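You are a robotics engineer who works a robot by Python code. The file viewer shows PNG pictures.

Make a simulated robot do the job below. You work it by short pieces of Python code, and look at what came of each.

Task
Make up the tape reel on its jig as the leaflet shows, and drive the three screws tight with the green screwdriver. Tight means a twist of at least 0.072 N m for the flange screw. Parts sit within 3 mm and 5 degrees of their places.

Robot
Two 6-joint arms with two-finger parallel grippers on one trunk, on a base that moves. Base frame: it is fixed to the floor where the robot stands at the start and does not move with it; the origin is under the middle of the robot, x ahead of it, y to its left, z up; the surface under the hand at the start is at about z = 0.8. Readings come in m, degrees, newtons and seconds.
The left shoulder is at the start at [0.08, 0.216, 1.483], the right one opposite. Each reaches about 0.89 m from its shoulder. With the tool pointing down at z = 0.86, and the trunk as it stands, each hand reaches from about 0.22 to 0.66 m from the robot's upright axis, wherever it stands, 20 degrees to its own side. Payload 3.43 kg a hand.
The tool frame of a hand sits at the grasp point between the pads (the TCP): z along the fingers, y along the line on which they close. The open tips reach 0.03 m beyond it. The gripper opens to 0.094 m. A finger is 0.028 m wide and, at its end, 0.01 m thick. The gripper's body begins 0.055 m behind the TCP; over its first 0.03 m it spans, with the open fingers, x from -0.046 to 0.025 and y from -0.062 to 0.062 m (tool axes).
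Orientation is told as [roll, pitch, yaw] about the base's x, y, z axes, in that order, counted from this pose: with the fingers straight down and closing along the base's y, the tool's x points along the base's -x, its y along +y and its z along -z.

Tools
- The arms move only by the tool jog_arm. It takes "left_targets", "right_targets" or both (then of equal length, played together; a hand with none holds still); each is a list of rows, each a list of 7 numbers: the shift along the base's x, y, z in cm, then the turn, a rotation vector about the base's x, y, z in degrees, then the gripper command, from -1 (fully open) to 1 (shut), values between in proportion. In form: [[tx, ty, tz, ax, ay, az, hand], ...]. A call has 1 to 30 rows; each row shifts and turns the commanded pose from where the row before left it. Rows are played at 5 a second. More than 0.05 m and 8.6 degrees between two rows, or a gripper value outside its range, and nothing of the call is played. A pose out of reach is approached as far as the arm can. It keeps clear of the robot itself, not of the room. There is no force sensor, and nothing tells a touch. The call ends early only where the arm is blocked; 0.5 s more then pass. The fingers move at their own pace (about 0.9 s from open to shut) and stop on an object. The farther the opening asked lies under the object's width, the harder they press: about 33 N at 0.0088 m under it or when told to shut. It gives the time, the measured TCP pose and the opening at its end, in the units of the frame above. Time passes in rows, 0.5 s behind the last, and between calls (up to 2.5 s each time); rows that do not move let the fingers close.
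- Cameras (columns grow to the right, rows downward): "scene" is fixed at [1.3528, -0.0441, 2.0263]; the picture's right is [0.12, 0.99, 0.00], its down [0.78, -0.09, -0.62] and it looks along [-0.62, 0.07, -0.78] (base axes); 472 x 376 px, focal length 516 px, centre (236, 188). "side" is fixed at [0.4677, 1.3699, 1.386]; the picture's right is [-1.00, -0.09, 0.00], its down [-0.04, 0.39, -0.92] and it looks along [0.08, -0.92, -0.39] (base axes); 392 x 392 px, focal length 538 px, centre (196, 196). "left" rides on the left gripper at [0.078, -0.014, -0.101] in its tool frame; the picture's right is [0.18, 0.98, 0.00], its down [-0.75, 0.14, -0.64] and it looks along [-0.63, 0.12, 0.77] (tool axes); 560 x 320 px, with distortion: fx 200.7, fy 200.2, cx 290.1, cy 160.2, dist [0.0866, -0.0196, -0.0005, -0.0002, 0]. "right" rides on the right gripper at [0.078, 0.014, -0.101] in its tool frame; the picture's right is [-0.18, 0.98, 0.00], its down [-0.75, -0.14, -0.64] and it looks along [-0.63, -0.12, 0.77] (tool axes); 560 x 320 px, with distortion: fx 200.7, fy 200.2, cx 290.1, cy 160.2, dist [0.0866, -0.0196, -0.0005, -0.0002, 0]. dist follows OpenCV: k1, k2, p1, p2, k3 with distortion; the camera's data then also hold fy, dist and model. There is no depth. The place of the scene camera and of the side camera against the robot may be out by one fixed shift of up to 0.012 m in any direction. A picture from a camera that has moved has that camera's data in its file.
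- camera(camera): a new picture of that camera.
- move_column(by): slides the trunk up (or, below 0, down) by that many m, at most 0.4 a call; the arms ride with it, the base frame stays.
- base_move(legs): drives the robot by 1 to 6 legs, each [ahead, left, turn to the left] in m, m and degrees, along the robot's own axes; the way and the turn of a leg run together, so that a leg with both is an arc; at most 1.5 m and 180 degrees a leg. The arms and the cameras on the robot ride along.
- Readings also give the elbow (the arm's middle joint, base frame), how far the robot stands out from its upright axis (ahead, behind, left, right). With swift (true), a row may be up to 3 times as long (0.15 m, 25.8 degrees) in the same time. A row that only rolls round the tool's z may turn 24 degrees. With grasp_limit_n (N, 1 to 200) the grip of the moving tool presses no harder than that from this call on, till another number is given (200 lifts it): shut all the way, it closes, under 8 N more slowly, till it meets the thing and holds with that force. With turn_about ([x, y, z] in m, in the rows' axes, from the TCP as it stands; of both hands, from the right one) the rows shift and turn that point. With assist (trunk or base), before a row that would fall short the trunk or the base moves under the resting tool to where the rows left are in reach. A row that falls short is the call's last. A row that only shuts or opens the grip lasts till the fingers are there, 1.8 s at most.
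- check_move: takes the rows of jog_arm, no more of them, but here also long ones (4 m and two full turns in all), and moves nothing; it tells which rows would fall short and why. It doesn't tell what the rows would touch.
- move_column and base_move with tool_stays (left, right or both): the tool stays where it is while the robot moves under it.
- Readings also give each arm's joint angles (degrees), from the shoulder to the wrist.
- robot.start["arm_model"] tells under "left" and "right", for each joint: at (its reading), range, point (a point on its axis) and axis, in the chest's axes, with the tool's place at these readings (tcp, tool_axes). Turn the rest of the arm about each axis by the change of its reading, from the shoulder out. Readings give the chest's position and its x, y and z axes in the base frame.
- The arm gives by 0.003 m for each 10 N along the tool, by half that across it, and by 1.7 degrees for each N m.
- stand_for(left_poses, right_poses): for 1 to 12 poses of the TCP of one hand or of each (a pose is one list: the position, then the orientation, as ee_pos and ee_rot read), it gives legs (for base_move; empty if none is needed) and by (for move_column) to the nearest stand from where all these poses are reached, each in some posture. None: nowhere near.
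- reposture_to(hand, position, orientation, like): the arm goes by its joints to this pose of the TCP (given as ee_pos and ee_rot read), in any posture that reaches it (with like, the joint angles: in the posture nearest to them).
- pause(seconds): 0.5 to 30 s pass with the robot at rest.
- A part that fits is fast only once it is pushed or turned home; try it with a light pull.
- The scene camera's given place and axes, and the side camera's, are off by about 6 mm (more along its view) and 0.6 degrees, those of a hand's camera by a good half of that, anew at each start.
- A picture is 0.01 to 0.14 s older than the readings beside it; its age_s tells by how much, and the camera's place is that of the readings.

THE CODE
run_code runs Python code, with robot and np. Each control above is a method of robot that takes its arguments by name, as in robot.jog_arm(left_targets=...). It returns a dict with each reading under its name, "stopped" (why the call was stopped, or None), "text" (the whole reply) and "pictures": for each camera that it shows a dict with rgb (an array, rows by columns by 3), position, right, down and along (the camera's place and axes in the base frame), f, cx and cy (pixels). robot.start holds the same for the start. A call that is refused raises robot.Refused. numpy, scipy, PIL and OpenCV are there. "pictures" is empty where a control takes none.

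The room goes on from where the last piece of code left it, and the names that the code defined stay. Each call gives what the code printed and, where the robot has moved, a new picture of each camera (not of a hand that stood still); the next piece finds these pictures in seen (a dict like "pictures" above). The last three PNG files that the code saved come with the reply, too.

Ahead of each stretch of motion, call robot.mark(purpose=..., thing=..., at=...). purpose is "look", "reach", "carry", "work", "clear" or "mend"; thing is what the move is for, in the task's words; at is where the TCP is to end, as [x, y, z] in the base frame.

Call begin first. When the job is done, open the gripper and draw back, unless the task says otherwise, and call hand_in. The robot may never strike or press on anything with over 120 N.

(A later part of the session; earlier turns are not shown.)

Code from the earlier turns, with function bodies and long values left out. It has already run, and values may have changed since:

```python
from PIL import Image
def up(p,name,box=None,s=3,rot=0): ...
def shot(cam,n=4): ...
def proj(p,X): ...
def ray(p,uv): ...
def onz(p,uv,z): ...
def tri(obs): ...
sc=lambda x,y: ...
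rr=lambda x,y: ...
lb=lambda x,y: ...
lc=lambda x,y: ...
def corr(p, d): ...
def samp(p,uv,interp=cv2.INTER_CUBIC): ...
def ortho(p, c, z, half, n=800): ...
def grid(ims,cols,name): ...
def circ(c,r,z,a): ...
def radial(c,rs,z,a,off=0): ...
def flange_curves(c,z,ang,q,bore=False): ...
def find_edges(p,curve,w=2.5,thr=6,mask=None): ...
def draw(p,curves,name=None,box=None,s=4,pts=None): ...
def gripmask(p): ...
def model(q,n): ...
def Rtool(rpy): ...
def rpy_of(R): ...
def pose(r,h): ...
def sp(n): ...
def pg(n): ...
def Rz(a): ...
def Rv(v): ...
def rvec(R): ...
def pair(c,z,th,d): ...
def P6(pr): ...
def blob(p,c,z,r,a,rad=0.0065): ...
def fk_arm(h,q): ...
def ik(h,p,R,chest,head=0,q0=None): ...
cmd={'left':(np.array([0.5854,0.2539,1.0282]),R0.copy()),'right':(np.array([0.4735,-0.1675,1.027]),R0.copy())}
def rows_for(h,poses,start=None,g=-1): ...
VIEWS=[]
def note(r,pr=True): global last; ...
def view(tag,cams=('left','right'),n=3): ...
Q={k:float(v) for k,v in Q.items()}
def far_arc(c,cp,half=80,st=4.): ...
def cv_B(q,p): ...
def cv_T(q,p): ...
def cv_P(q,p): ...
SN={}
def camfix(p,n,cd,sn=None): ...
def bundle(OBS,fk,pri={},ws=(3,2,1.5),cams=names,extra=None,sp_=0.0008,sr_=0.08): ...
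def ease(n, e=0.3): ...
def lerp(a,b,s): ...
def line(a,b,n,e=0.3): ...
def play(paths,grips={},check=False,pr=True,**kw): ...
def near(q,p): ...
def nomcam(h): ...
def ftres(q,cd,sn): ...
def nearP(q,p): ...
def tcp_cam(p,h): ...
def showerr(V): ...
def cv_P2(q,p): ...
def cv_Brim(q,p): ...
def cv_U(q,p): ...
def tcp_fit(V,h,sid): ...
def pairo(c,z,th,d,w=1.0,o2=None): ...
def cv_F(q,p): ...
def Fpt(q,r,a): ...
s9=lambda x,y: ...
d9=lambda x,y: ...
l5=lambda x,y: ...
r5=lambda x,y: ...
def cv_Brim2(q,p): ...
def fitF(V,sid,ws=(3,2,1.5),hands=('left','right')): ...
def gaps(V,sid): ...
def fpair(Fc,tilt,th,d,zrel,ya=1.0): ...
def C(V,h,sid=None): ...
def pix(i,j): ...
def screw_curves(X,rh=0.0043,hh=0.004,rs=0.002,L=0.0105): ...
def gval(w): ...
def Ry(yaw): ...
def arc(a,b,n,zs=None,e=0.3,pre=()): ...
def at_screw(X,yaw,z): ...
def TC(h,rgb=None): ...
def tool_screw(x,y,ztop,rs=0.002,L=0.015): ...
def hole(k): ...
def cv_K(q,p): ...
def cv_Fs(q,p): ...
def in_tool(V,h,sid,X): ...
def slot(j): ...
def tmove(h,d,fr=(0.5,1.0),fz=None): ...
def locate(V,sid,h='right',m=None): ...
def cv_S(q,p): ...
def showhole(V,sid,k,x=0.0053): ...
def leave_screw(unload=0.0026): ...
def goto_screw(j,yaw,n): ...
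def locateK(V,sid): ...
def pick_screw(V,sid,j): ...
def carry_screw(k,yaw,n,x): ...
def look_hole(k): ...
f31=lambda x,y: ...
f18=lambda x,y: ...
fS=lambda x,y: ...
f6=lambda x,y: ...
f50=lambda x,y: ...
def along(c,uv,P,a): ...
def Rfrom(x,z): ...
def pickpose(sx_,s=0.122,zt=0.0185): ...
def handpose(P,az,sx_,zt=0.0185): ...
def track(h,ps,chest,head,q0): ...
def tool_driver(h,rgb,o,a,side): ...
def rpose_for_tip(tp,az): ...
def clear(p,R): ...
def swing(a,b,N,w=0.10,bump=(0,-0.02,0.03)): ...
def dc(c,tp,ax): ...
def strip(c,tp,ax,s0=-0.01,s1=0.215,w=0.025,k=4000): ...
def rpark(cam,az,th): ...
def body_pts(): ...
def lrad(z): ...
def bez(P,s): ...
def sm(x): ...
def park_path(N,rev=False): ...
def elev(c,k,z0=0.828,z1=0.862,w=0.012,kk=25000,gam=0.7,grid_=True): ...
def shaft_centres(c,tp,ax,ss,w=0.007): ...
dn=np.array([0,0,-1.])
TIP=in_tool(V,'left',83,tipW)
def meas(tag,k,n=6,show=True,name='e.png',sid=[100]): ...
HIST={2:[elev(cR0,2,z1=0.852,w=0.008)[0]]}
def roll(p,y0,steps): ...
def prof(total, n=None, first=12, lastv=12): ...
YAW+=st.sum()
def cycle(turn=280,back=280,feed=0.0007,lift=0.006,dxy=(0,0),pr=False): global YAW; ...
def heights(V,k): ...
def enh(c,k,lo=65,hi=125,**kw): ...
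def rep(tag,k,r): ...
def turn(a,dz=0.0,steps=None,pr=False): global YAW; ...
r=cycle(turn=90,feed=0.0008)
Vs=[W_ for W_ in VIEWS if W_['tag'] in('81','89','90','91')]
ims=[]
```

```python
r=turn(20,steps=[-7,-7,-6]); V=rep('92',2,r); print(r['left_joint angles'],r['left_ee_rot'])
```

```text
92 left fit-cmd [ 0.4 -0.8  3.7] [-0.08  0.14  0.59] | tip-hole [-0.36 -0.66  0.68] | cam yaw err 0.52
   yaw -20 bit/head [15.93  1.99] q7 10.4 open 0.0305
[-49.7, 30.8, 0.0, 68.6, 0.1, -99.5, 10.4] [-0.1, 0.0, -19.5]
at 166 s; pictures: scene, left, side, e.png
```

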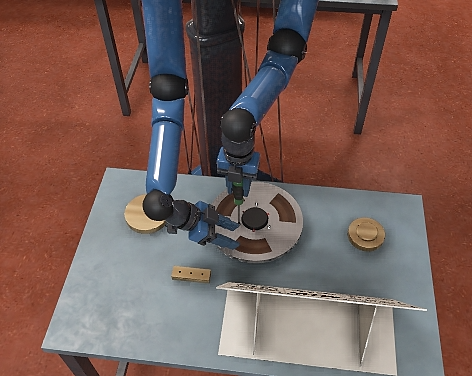

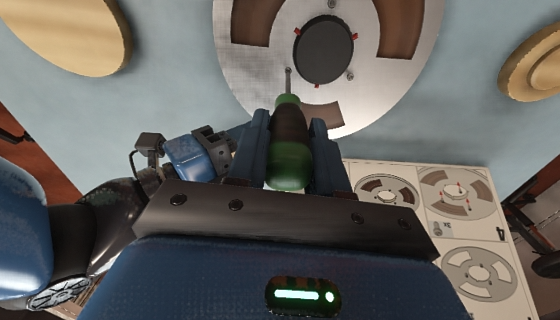

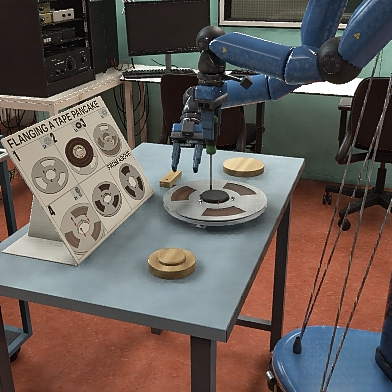

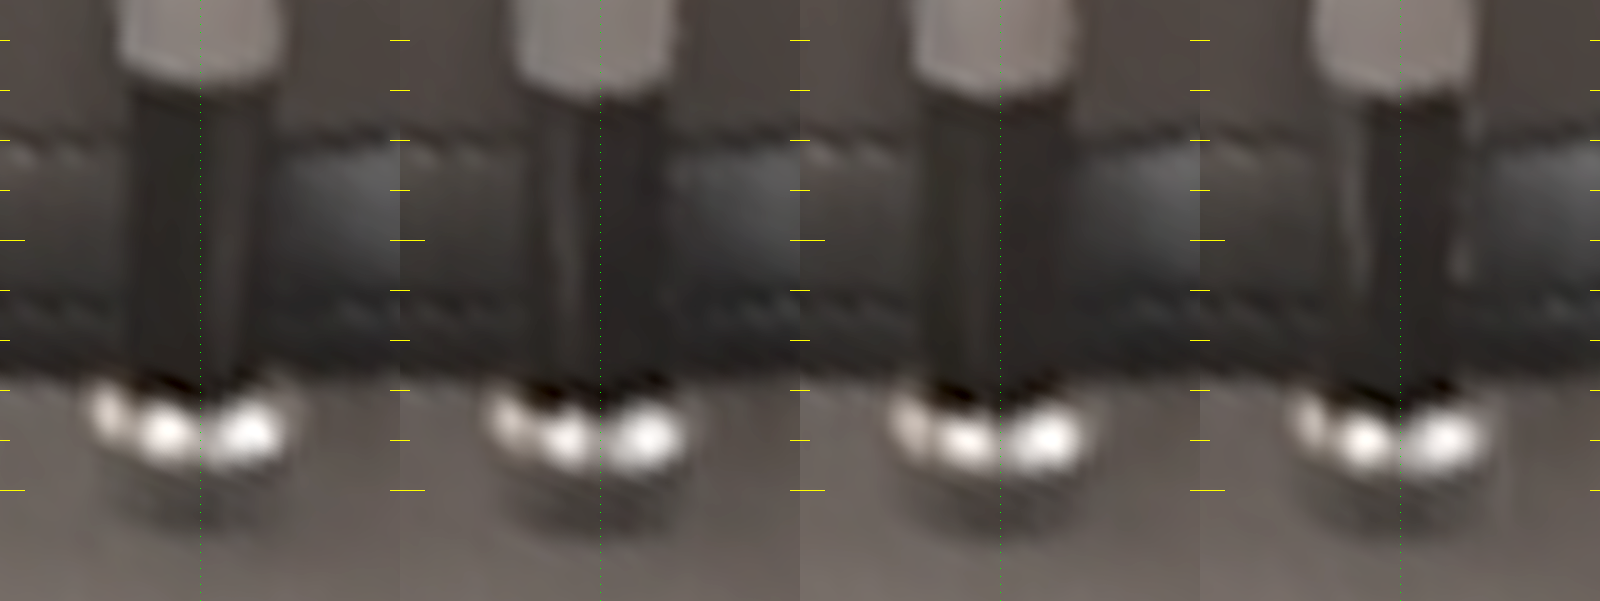

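```python
p=cmd['left'][0].copy(); P2end=p.copy()
r=play({'left':[(p+[0,0,0.004],Ry(YAW)),(p+[0,0,0.009],Ry(YAW))]},pr=False); V=rep('93',2,r); print(r['left_joint angles'],r['left_ee_rot'])
```

```text
93 left fit-cmd [ 0.3 -1.3 -3.4] [0.38 0.24 0.16] | tip-hole [-0.78  0.18  2.56] | cam yaw err 0.16
   yaw -20 bit/head [17.92  4.01] q7 10.3 open 0.0304
[-49.9, 30.6, 0.0, 69.7, -0.2, -100.3, 10.3] [0.1, 0.0, -19.8]
at 167 s; pictures: scene, left, side, e.png
```

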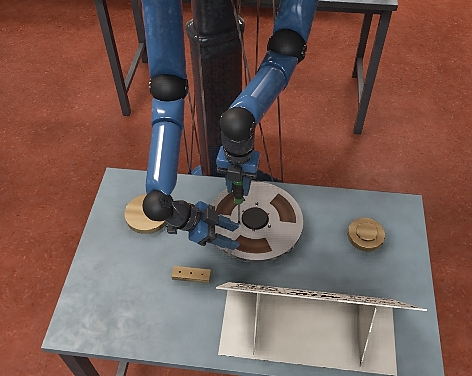

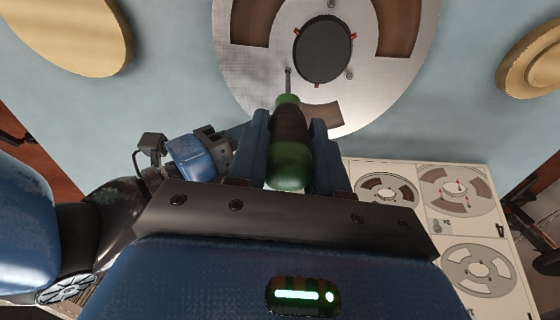

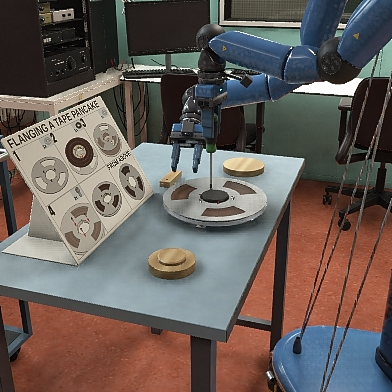

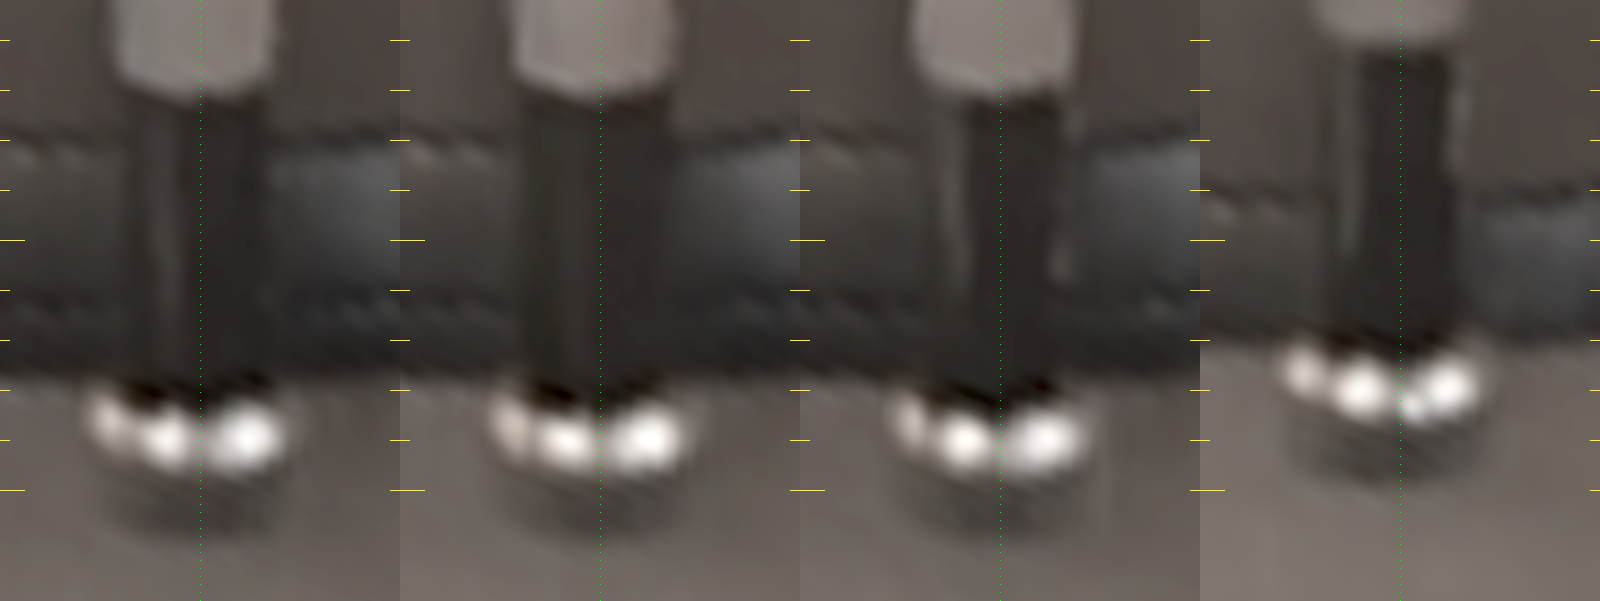

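```python
V92=[W_ for W_ in VIEWS if W_['tag']=='92'][0]; V93=V
a=[np.array(Image.fromarray((255*(W_['right']['rgb']/255.)**0.7).astype(np.uint8)).crop((220,0,560,130)).resize((1530,585),Image.BICUBIC).rotate(180)) for W_ in (V92,V93)]
Image.fromarray(np.concatenate(a,0)).save('r.png')
showerr(V92); showerr(V93); print(V92['r']['left_ee_pos'],V93['r']['left_ee_pos'],cmd['left'][0])
for W_ in (V92,V93): print({h:(np.round(SN[(h,W_['sid'])][:3]*1000,1),np.degrees(SN[(h,W_['sid'])][3:]).round(2)) for h in('left','right')})
s=shot('side',6); up(s,'s.png',(150,160,280,240),10)
```

```text
left tcp from cam - cmd [-0.2 -1.9 -5.1] [-0.06  0.13  0.52]
right tcp from cam - cmd [-0.4  2.6  2.8] [0.   0.05 0.03]
left tcp from cam - cmd [-0.3 -2.  -0. ] [0.2  0.19 0.16]
right tcp from cam - cmd [-0.2  1.8  0.8] [-0.06  0.12  0.03]
[0.5515, 0.0458, 1.0108] [0.5518, 0.0457, 1.0148] [0.5515 0.0475 1.0169]
{'left': (array([ 0.6,  1.1, -0.2]), array([-0.02,  0.01,  0.06])), 'right': (array([-0.1, -0.4, -0.6]), array([-0.12, -0.03, -0.  ]))}
{'left': (array([ 0.7,  0.3, -3.3]), array([0.18, 0.06, 0.  ])), 'right': (array([ 0.7, -1.1, -2.5]), array([ 0.31,  0.41, -0.07]))}
at 167 s; pictures: r.png, s.png
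```

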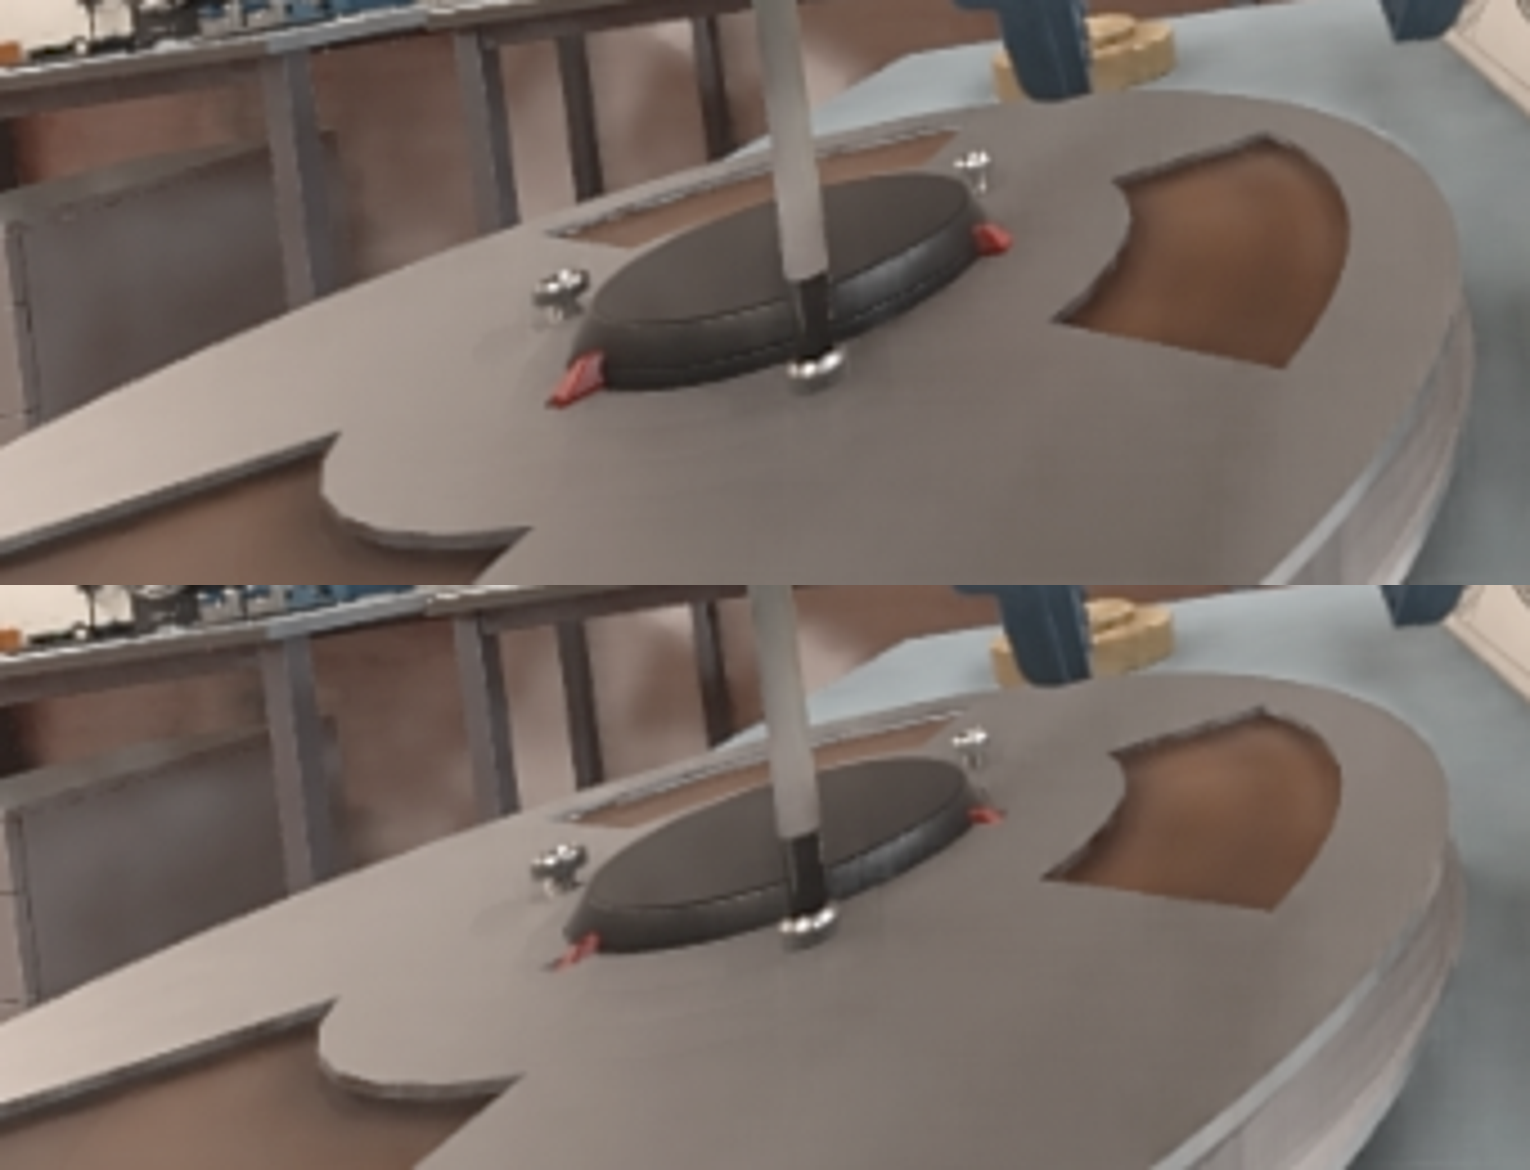

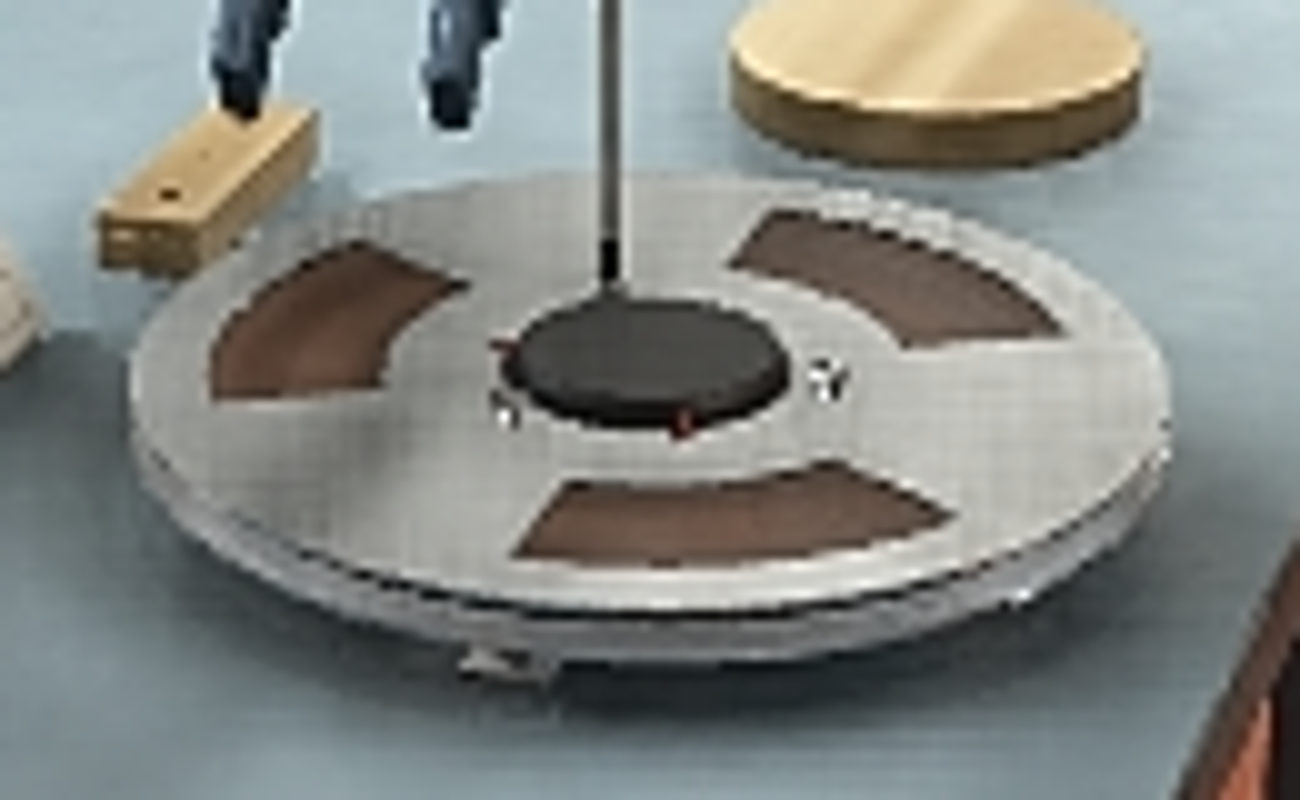

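```python
robot.mark(purpose='mend',thing='tape reel',at=[float(v) for v in P2end])
p=cmd['left'][0].copy()
r=play({'left':[(P2end+[0,0,0.006],Ry(YAW)),(P2end+[0,0,0.003],Ry(YAW)),(P2end+[0,0,0.0005],Ry(YAW)),(P2end,Ry(YAW-3)),(P2end,Ry(YAW-6))]},pr=False); YAW-=6
V=rep('94',2,r); print(r['left_joint angles'],r['left_ee_rot'])
print({h:(np.round(SN[(h,V['sid'])][:3]*1000,1),np.degrees(SN[(h,V['sid'])][3:]).round(2)) for h in('left','right')})
a=[np.array(Image.fromarray((255*(W_['right']['rgb']/255.)**0.7).astype(np.uint8)).crop((220,0,560,130)).resize((1530,585),Image.BICUBIC).rotate(180)) for W_ in (V92,V)]
Image.fromarray(np.concatenate(a,0)).save('r.png')
```

```text
94 left fit-cmd [ 0.9 -1.7  3.9] [-0.02  0.16  0.82] | tip-hole [ 0.06 -1.38  0.83] | cam yaw err 0.58
   yaw -26 bit/head [15.95  2.01] q7 4.6 open 0.0305
[-49.9, 30.8, 0.0, 68.7, 0.0, -99.5, 4.6] [0.0, -0.1, -25.4]
{'left': (array([0.7, 1.2, 0.1]), array([-0.04, -0.02,  0.24])), 'right': (array([0.5, 0.2, 0.8]), array([-0.05, -0.05,  0.08]))}
at 168 s; pictures: scene, left, side, e.png, r.png
```

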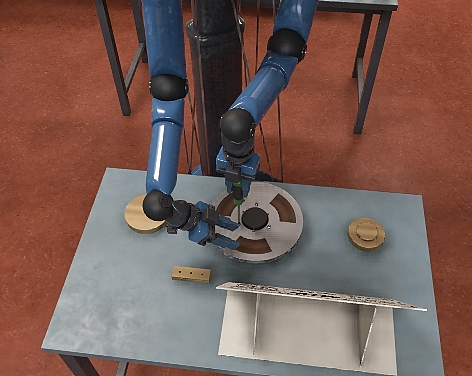

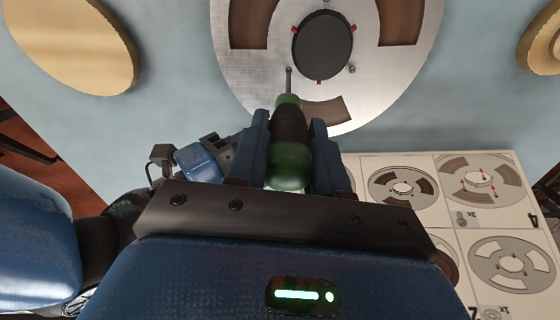

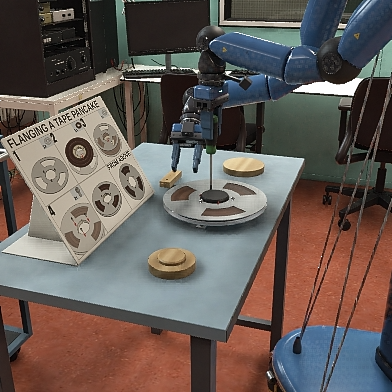

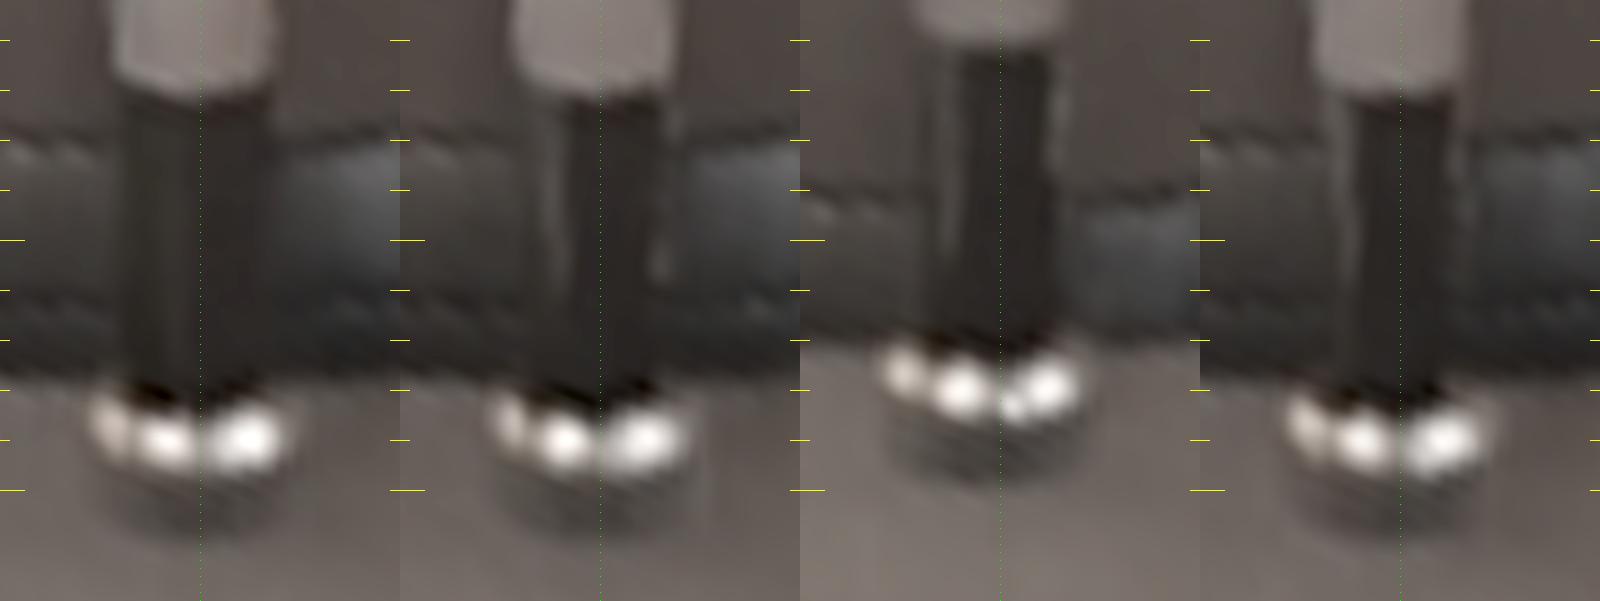

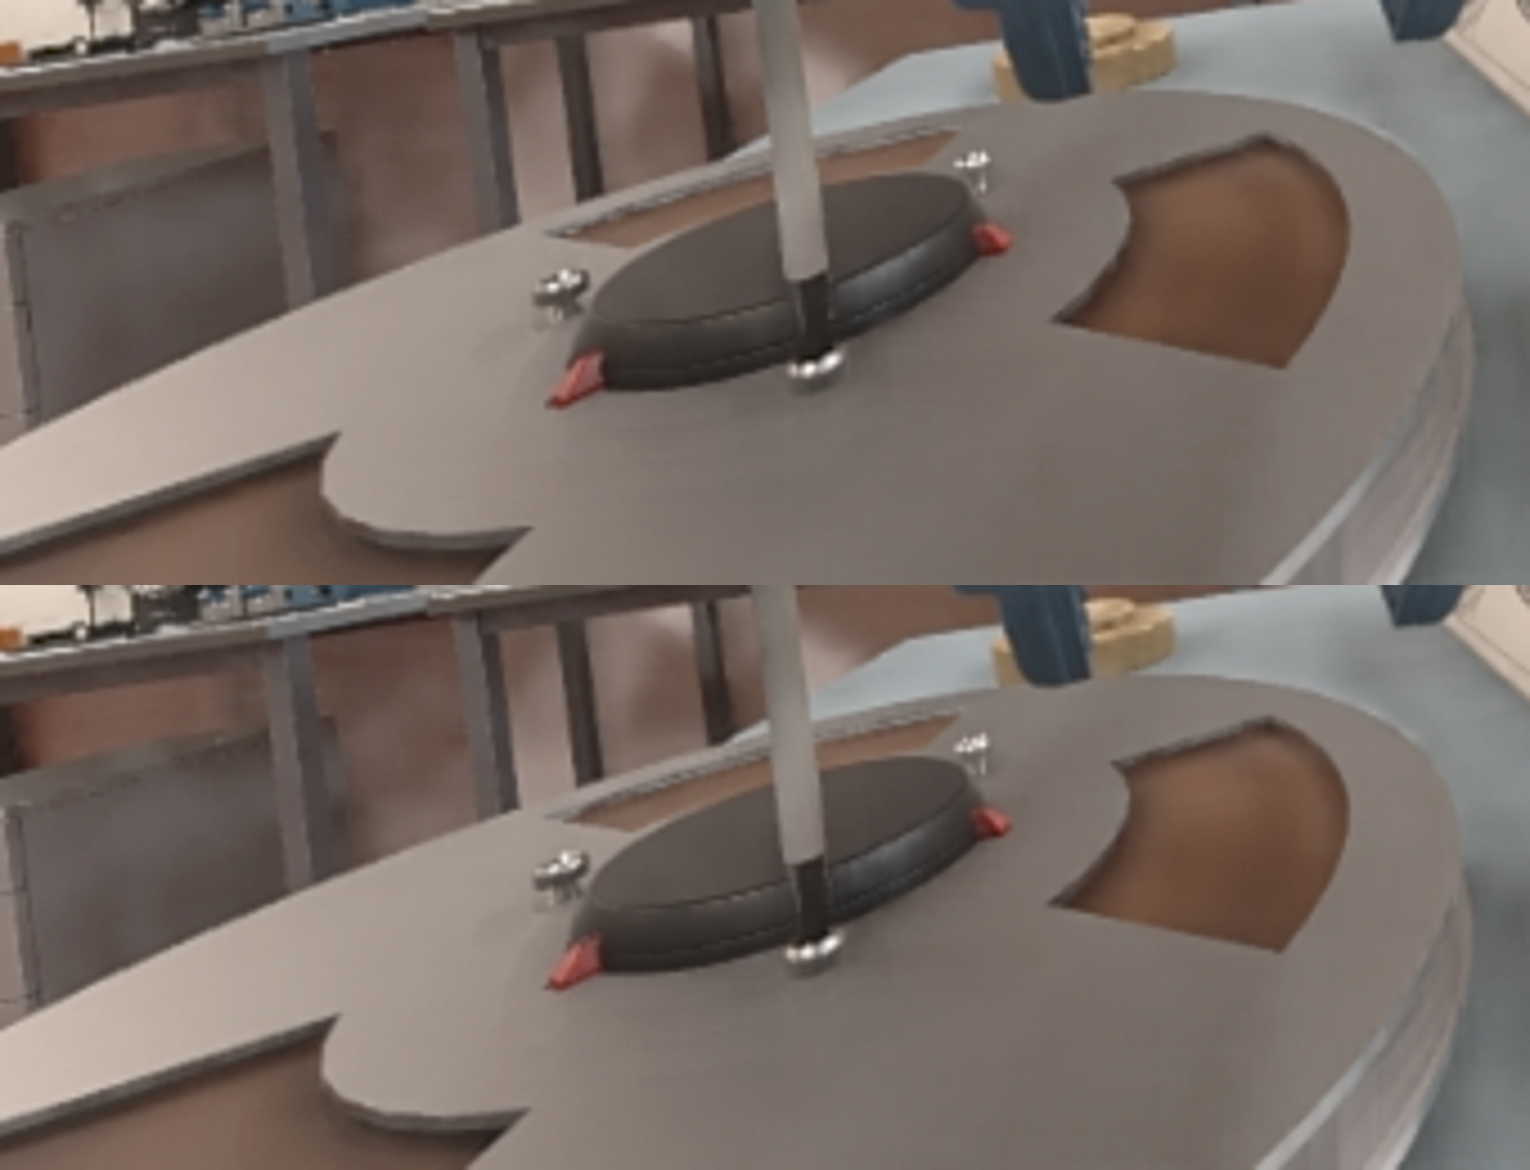

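```python
robot.mark(purpose='work',thing='flange screw',at=[float(v) for v in P2end])
r=turn(0,steps=[5]); V=rep('95',2,r); print(r['left_joint angles'],r['left_ee_rot'])
print({h:(np.round(SN[(h,V['sid'])][:3]*1000,1),np.degrees(SN[(h,V['sid'])][3:]).round(2)) for h in('left','right')})
```

```text
95 left fit-cmd [ 0.2 -1.   3.9] [-0.21 -0.06 -0.44] | tip-hole [ 0.11 -1.28  0.81] | cam yaw err -0.63
   yaw -21 bit/head [15.87  2.02] q7 8.4 open 0.0303
[-49.8, 30.7, 0.0, 68.9, 0.0, -99.4, 8.4] [-0.2, -0.1, -21.7]
{'left': (array([1. , 0.4, 0.8]), array([-0.03, -0.02,  0.18])), 'right': (array([0.5, 0.2, 0.8]), array([-0.05, -0.06,  0.09]))}
at 169 s; pictures: scene, left, side, e.png
```

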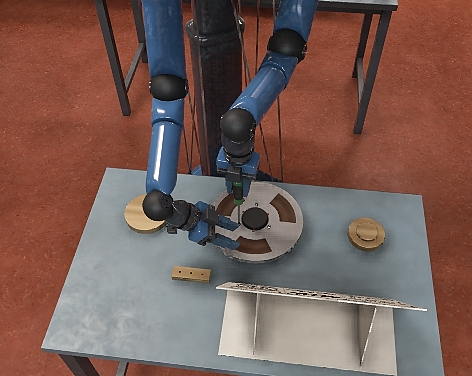

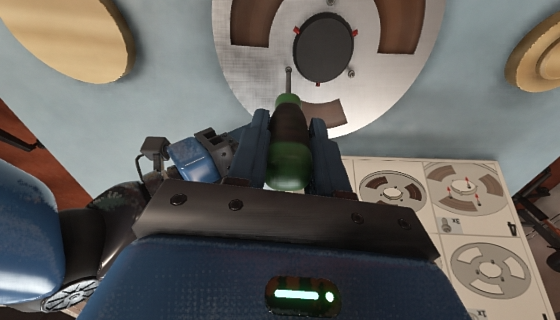

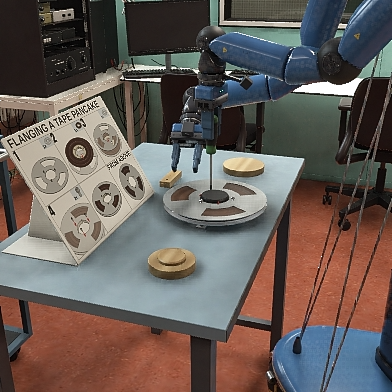

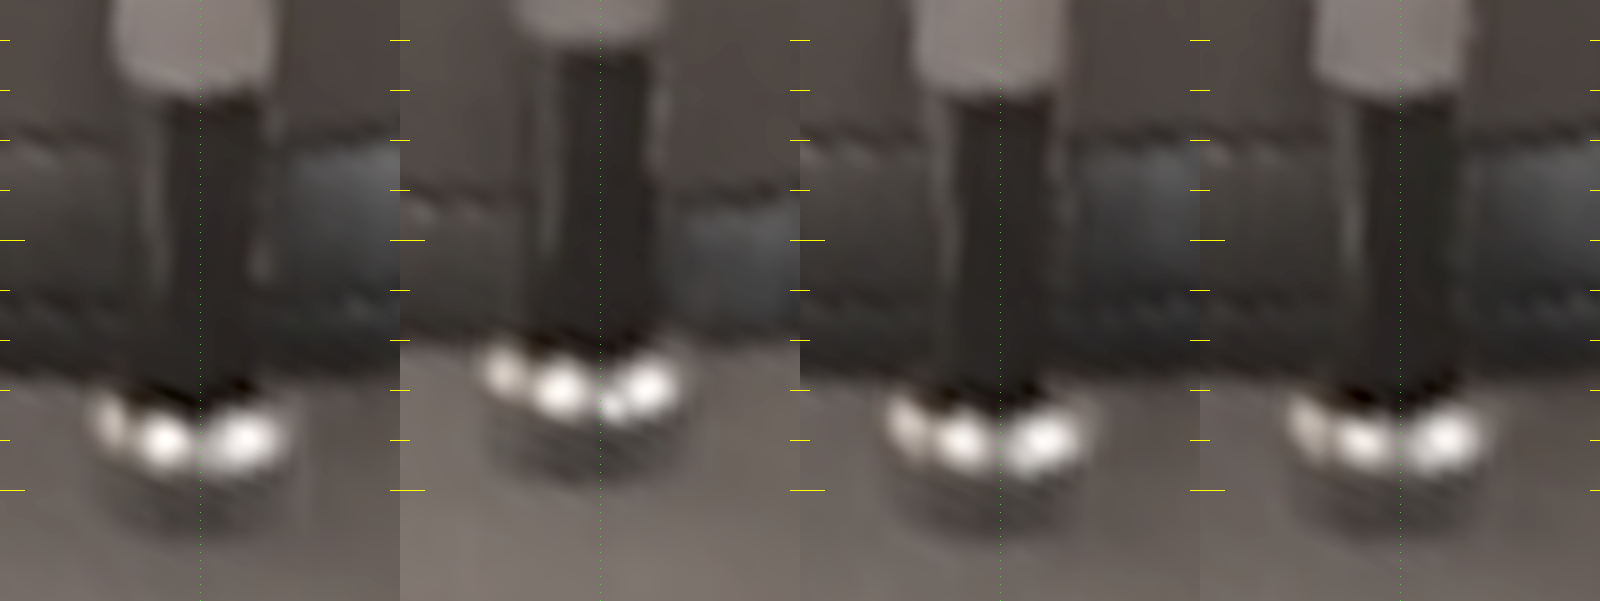

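```python
p=cmd['left'][0].copy()
r=play({'left':[(p+[0,0,0.0025],Ry(YAW-1.5)),(p+[0,0,0.0052],Ry(YAW-1.5))]},pr=False); YAW-=1.5
V=rep('96',2,r); print(r['left_joint angles'],r['left_ee_rot'],r['left_ee_pos'],cmd['left'][0])
print({h:(np.round(SN[(h,V['sid'])][:3]*1000,1),np.degrees(SN[(h,V['sid'])][3:]).round(2)) for h in('left','right')})
```

```text
96 left fit-cmd [ 0.2 -0.2  1.1] [-0.14  0.5   0.05] | tip-hole [-1.62 -0.31  3.2 ] | cam yaw err -0.13
   yaw -23 bit/head [18.88  2.1 ] q7 7.3 open 0.0303
[-49.7, 30.9, 0.0, 69.1, 0.3, -100.3, 7.3] [-0.1, 0.2, -22.7] [0.5512, 0.0476, 1.0141] [0.5515 0.0475 1.0131]
{'left': (array([1.3, 0.7, 0.2]), array([-0.04, -0.04,  0.19])), 'right': (array([0.7, 0.1, 0.9]), array([-0.06, -0.06,  0.09]))}
at 170 s; pictures: scene, side, e.png
```

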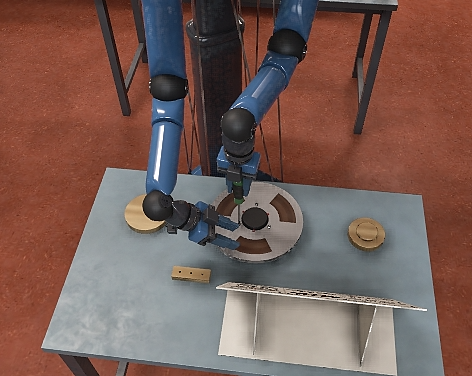

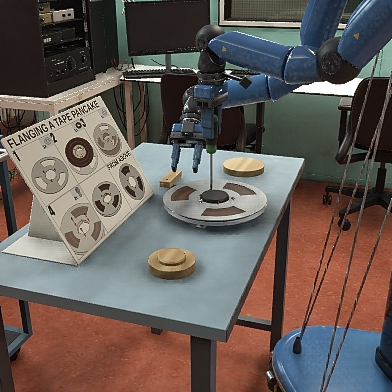

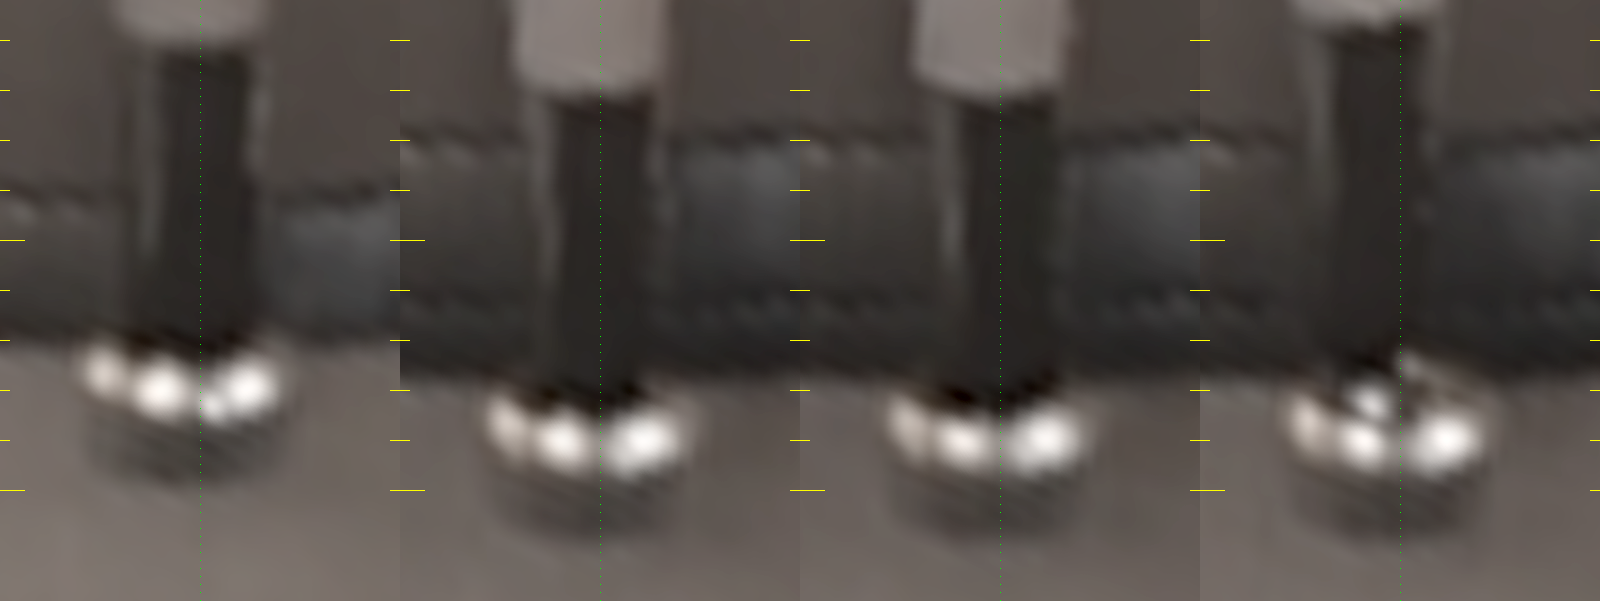

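```python
def tipfix(V,pr=True):
    p,R=V['fit']; t=p+R@TIP; cl=C(V,'left',V['sid']); A=[];b=[]
    for c,ss in((cl,np.arange(0.015,0.065,0.008)),(V['cR'],np.array([0.018,0.022,0.026,0.03,0.034,0.04]))):
        o,sd=shaft_centres(c,t,dn,ss); 
        if pr: print(sd.round(2),(o[:,1]*1000).round(2),(o[:,2]*1000).round(1))
        A.append(sd[:2]); b.append(np.median(o[:,1]))
    return np.array(A),np.array(b),t
for W_ in [W_ for W_ in VIEWS if W_['tag'] in('83','90','91','95','96')]:
    A,b,t=tipfix(W_,W_['tag']=='96'); print(W_['tag'],A.round(2).tolist(),(b*1000).round(2))
A,b,t=tipfix(V,False); d=np.r_[np.linalg.solve(A,b),0]; print(d*1000, V['fit'][1].T@d*1000)
```

```text
83 [[0.98, 0.18], [0.97, 0.25]] [-0.38 -0.65]
90 [[-0.01, 1.0], [0.97, 0.25]] [ 0.12 -0.56]
91 [[0.18, -0.98], [0.97, 0.26]] [0.02 0.39]
95 [[-0.21, -0.98], [0.97, 0.26]] [-0.98 -0.13]
[-0.23 -0.97 -0.  ] [-0.88 -0.93 -0.93 -0.95 -0.85 -0.93 -0.85] [6.1 5.9 5.7 5.9 6.1 5.8 5.9]
[0.96 0.26 0.  ] [0.27 0.2  0.17 0.3  0.2  0.27] [6.1 6.1 6.  6.  5.8 6. ]
96 [[-0.23, -0.97], [0.96, 0.26]] [-0.93  0.24]
[-0.0161  0.9551  0.    ] [ 0.3796  0.8766 -0.0022]
at 170 s; pictures: none, as the robot has not moved
```

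```python
TIP=TIP+[0.00045,0.00088,0]
def travel(k,yaw1,N=10,ztip=0.8462,off=(0.0002,0.0012),h=0.012):
    a=cmd['left'][0].copy(); b=np.r_[hole(k)[:2]+off,ztip+TIP[2]-0.0010]; out=[]
    for s in ease(N,0.25):
        p=bez([a,a+[0,0,0.034],b+[0,0,h],b],s); out.append((p,Ry(YAW+(yaw1-YAW)*np.clip((s-0.04)/0.96,0,1))))
    return out
ps=travel(1,132)
for p,R in ps: print((p-[0,0,TIP[2]-0.001]).round(4), round(np.linalg.norm(p[:2]-[Q['Fx'],Q['Fy']]),4))
play({'left':ps},check=True,swift=True)
```

```text
[0.5514 0.0476 0.8382] 0.0474
[0.5496 0.0494 0.8449] 0.0453
[0.5433 0.0556 0.8525] 0.038
[0.5333 0.0653 0.8569] 0.0283
[0.5217 0.0767 0.8581] 0.0234
[0.51   0.0881 0.8569] 0.0287
[0.5001 0.0979 0.8539] 0.0385
[0.4938 0.104  0.85  ] 0.0458
[0.492  0.1058 0.8472] 0.048
[0.4919 0.1059 0.8462] 0.0481
every row is in reach {'left_targets': (np.float64(1.63), np.float64(21.46))}
at 170 s; pictures: scene, side
```

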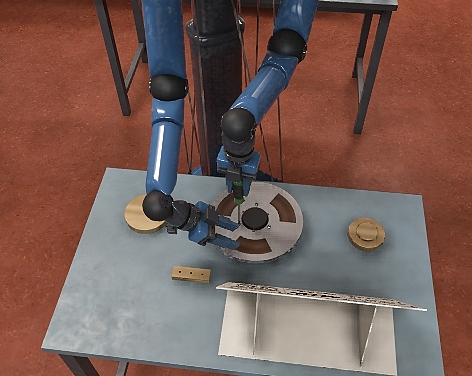

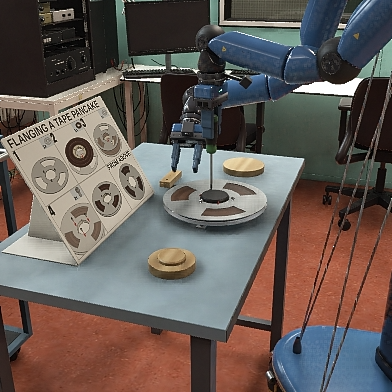

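```python
robot.mark(purpose='carry',thing='green screwdriver',at=[float(v) for v in ps[-1][0]])
r=play({'left':ps},swift=True); YAW=132.0
V=meas('97',1); print(heights(V,1)); A,b,t=tipfix(V)
up(V['left'],'l.png',(230,10,350,110),8)
Image.fromarray(np.concatenate([elev(V['cR'],k,z1=0.852,w=0.008)[0] for k in(1,2,0)],1)).save('e.png')
```

```text
t 172.1 stopped None chest [0.0857, 0.0838, 1.4941] base [0.0837, 0.0827, 20.1]
left [0.4922 0.1047 1.026 ] [0.2, 0.3, 132.1] open 0.0303 err mm [ 0.3 -1.2  2.2] [-0.4 -0.1  0.1] [-47.1, 17.4, 0.0, 92.3, 0.3, -109.4, 159.4]
right [0.6227 0.0069 0.9019] [0.1, -51.1, 84.8] open 0.0465 err mm [0.6 1.  0.8] [ 0.1  0.1 -0.1] [29.0, 6.6, 0.0, 70.8, 51.1, -85.2, -102.3]
97 left fit-cmd [-0.7 -0.3  1. ] [-0.3  -0.22  0.26] | tip-hole [-0.05 -0.95 13.85] | cam yaw err 0.15
(np.float64(28.94250943526766), np.float64(6.880934482109025))
[0.6 0.8 0. ] [0.27 0.35 0.37 0.37 0.4  0.42 0.55] [5.8 5.7 5.5 5.7 5.9 5.7 5.7]
[0.91 0.43 0.  ] [-0.7  -0.58 -0.5  -0.63 -0.68 -0.68] [8.9 8.9 9.1 8.9 8.9 8.9]
at 172 s; pictures: scene, left, side, l.png, e.png
```

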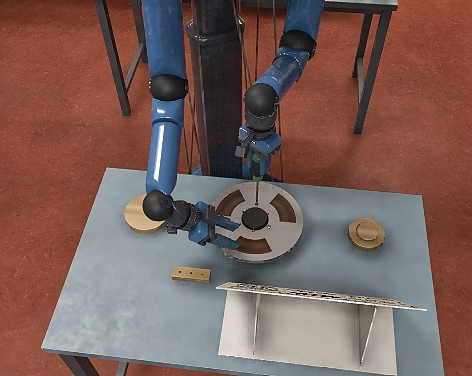

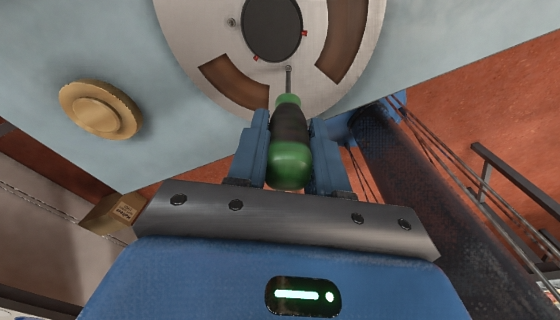

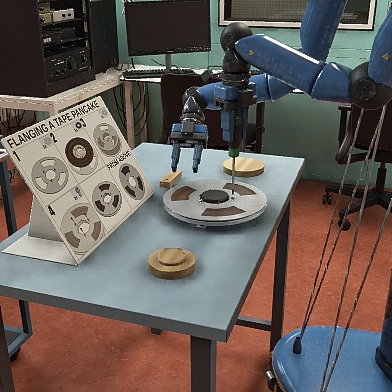

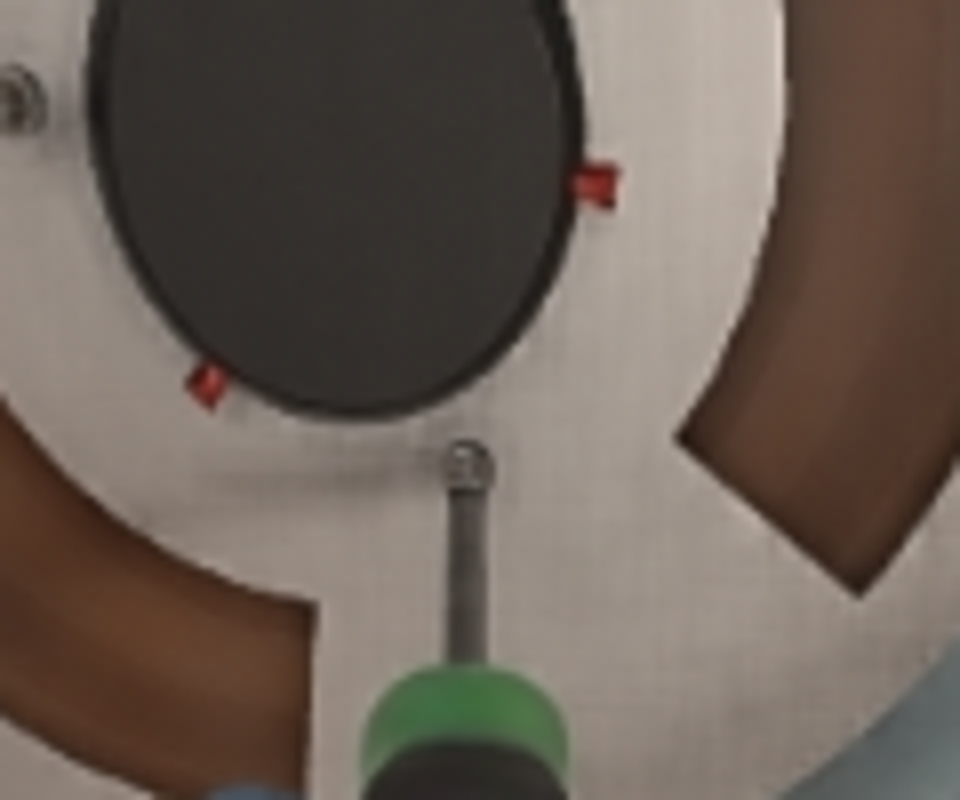

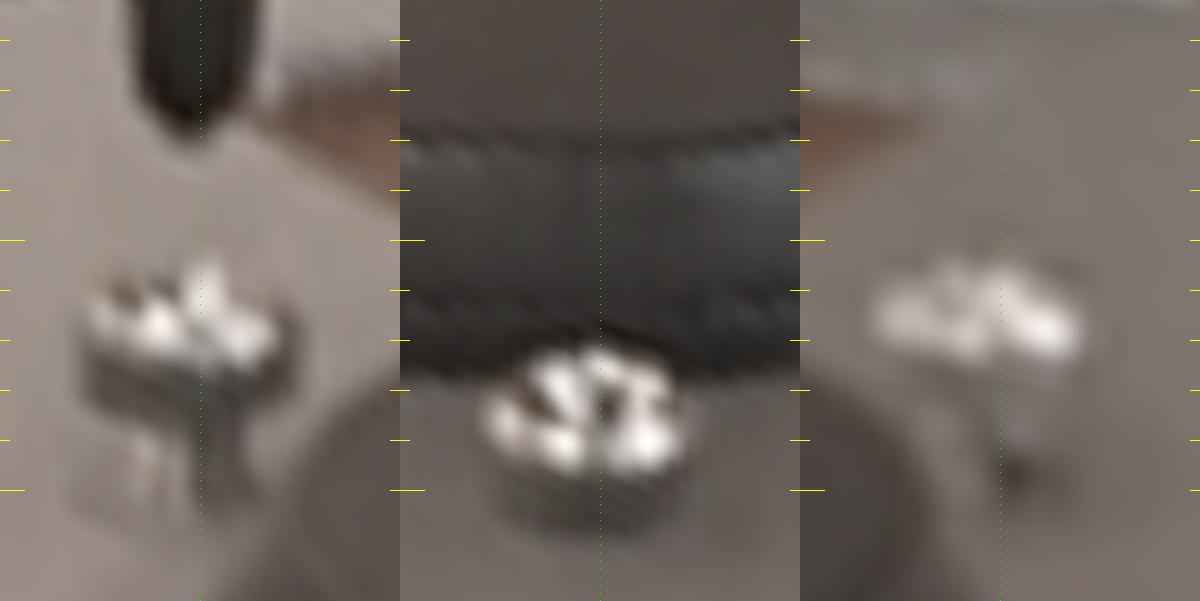

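```python
HIST[1]=[elev(V['cR'],1,z1=0.852,w=0.008)[0]]
p0=cmd['left'][0].copy(); p1=p0+[-0.0002,0,-0.011]
robot.mark(purpose='work',thing='flange screw',at=[float(v) for v in p1])
ps=[(p0+(p1-p0)*s,Ry(YAW)) for s in(0.3,0.65,0.9)]+[(p1,Ry(YAW-5))]+roll(p1,YAW-5,prof(-320,first=16))
r=play({'left':ps},pr=False); YAW-=325
V=rep('98',1,r)
```

```text
98 left fit-cmd [-1.   0.1  2.3] [-0.48 -0.29 -0.15] | tip-hole [ 0.23 -1.12  4.09] | cam yaw err -0.33
   yaw -193 bit/head [19.49  5.64] q7 -166.1 open 0.0303
at 176 s; pictures: scene, left, side, e.png
```

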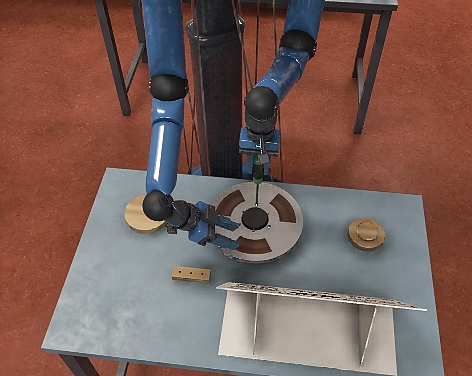

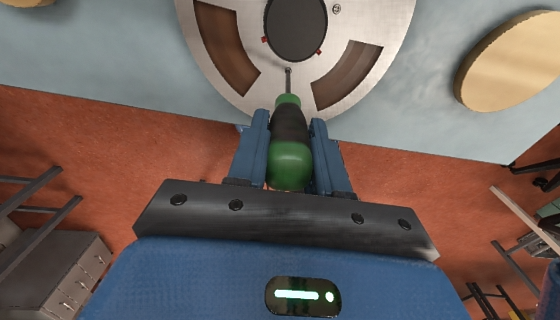

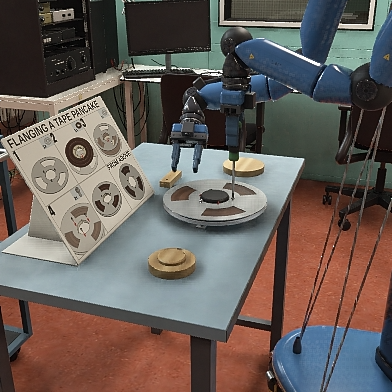

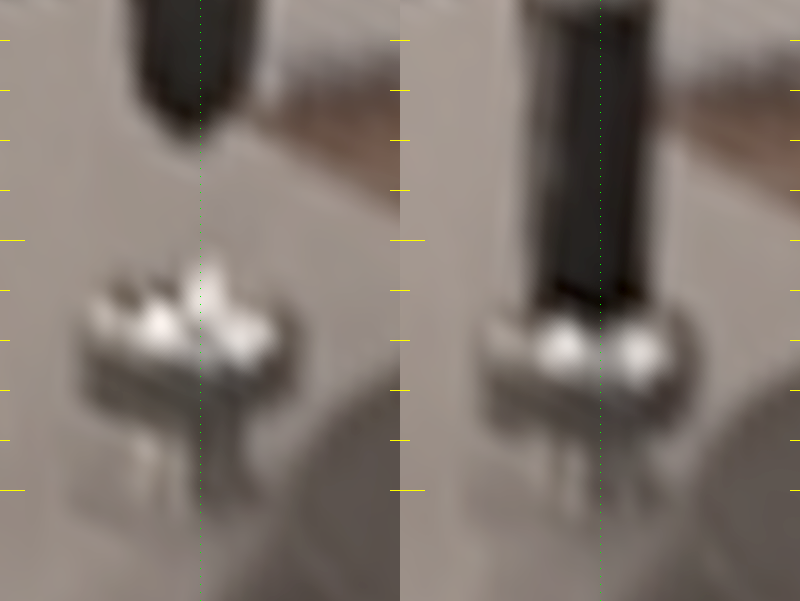

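```python
prev=V['tip'][2]
for i in range(5):
    r=cycle(feed=0.0011 if i==0 else 0.0006,lift=0.0062,dxy=(0.0002,0) if i==0 else (0,0)); V=rep('99_%d'%i,1,r); d=(prev-V['tip'][2])*1000; prev=V['tip'][2]; print('   sank',round(d,2))
    if not 0.3<d<1.0 or r['stopped']: break
```

```text
99_0 left fit-cmd [-1.  -0.8  2.8] [-0.2  -0.2  -0.01] | tip-hole [ 0.23 -1.07  3.46] | cam yaw err -0.21
   yaw -193 bit/head [18.82  5.03] q7 -165.9 open 0.0303
   sank 0.63
99_1 left fit-cmd [-0.8 -0.8  2.7] [-0.34 -0.26 -0.16] | tip-hole [ 0.59 -1.49  2.81] | cam yaw err -0.36
   yaw -193 bit/head [18.23  4.36] q7 -166.1 open 0.0303
   sank 0.65
99_2 left fit-cmd [-1.2 -1.2  2.8] [-0.14 -0.37 -0.04] | tip-hole [ 0.54 -1.37  2.27] | cam yaw err -0.31
   yaw -193 bit/head [17.69  3.76] q7 -165.8 open 0.0303
   sank 0.54
99_3 left fit-cmd [-0.2 -0.1  2.7] [-0.49 -0.02  0.06] | tip-hole [ 0.43 -1.32  1.6 ] | cam yaw err -0.1
   yaw -193 bit/head [17.16  3.14] q7 -166.0 open 0.0303
   sank 0.67
99_4 left fit-cmd [-0.7 -1.4  2.7] [-0.1  -0.28 -0.2 ] | tip-hole [ 0.73 -1.41  0.99] | cam yaw err -0.58
   yaw -193 bit/head [16.44  2.51] q7 -166.1 open 0.0303
   sank 0.61
at 208 s; pictures: scene, left, side, e.png
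```

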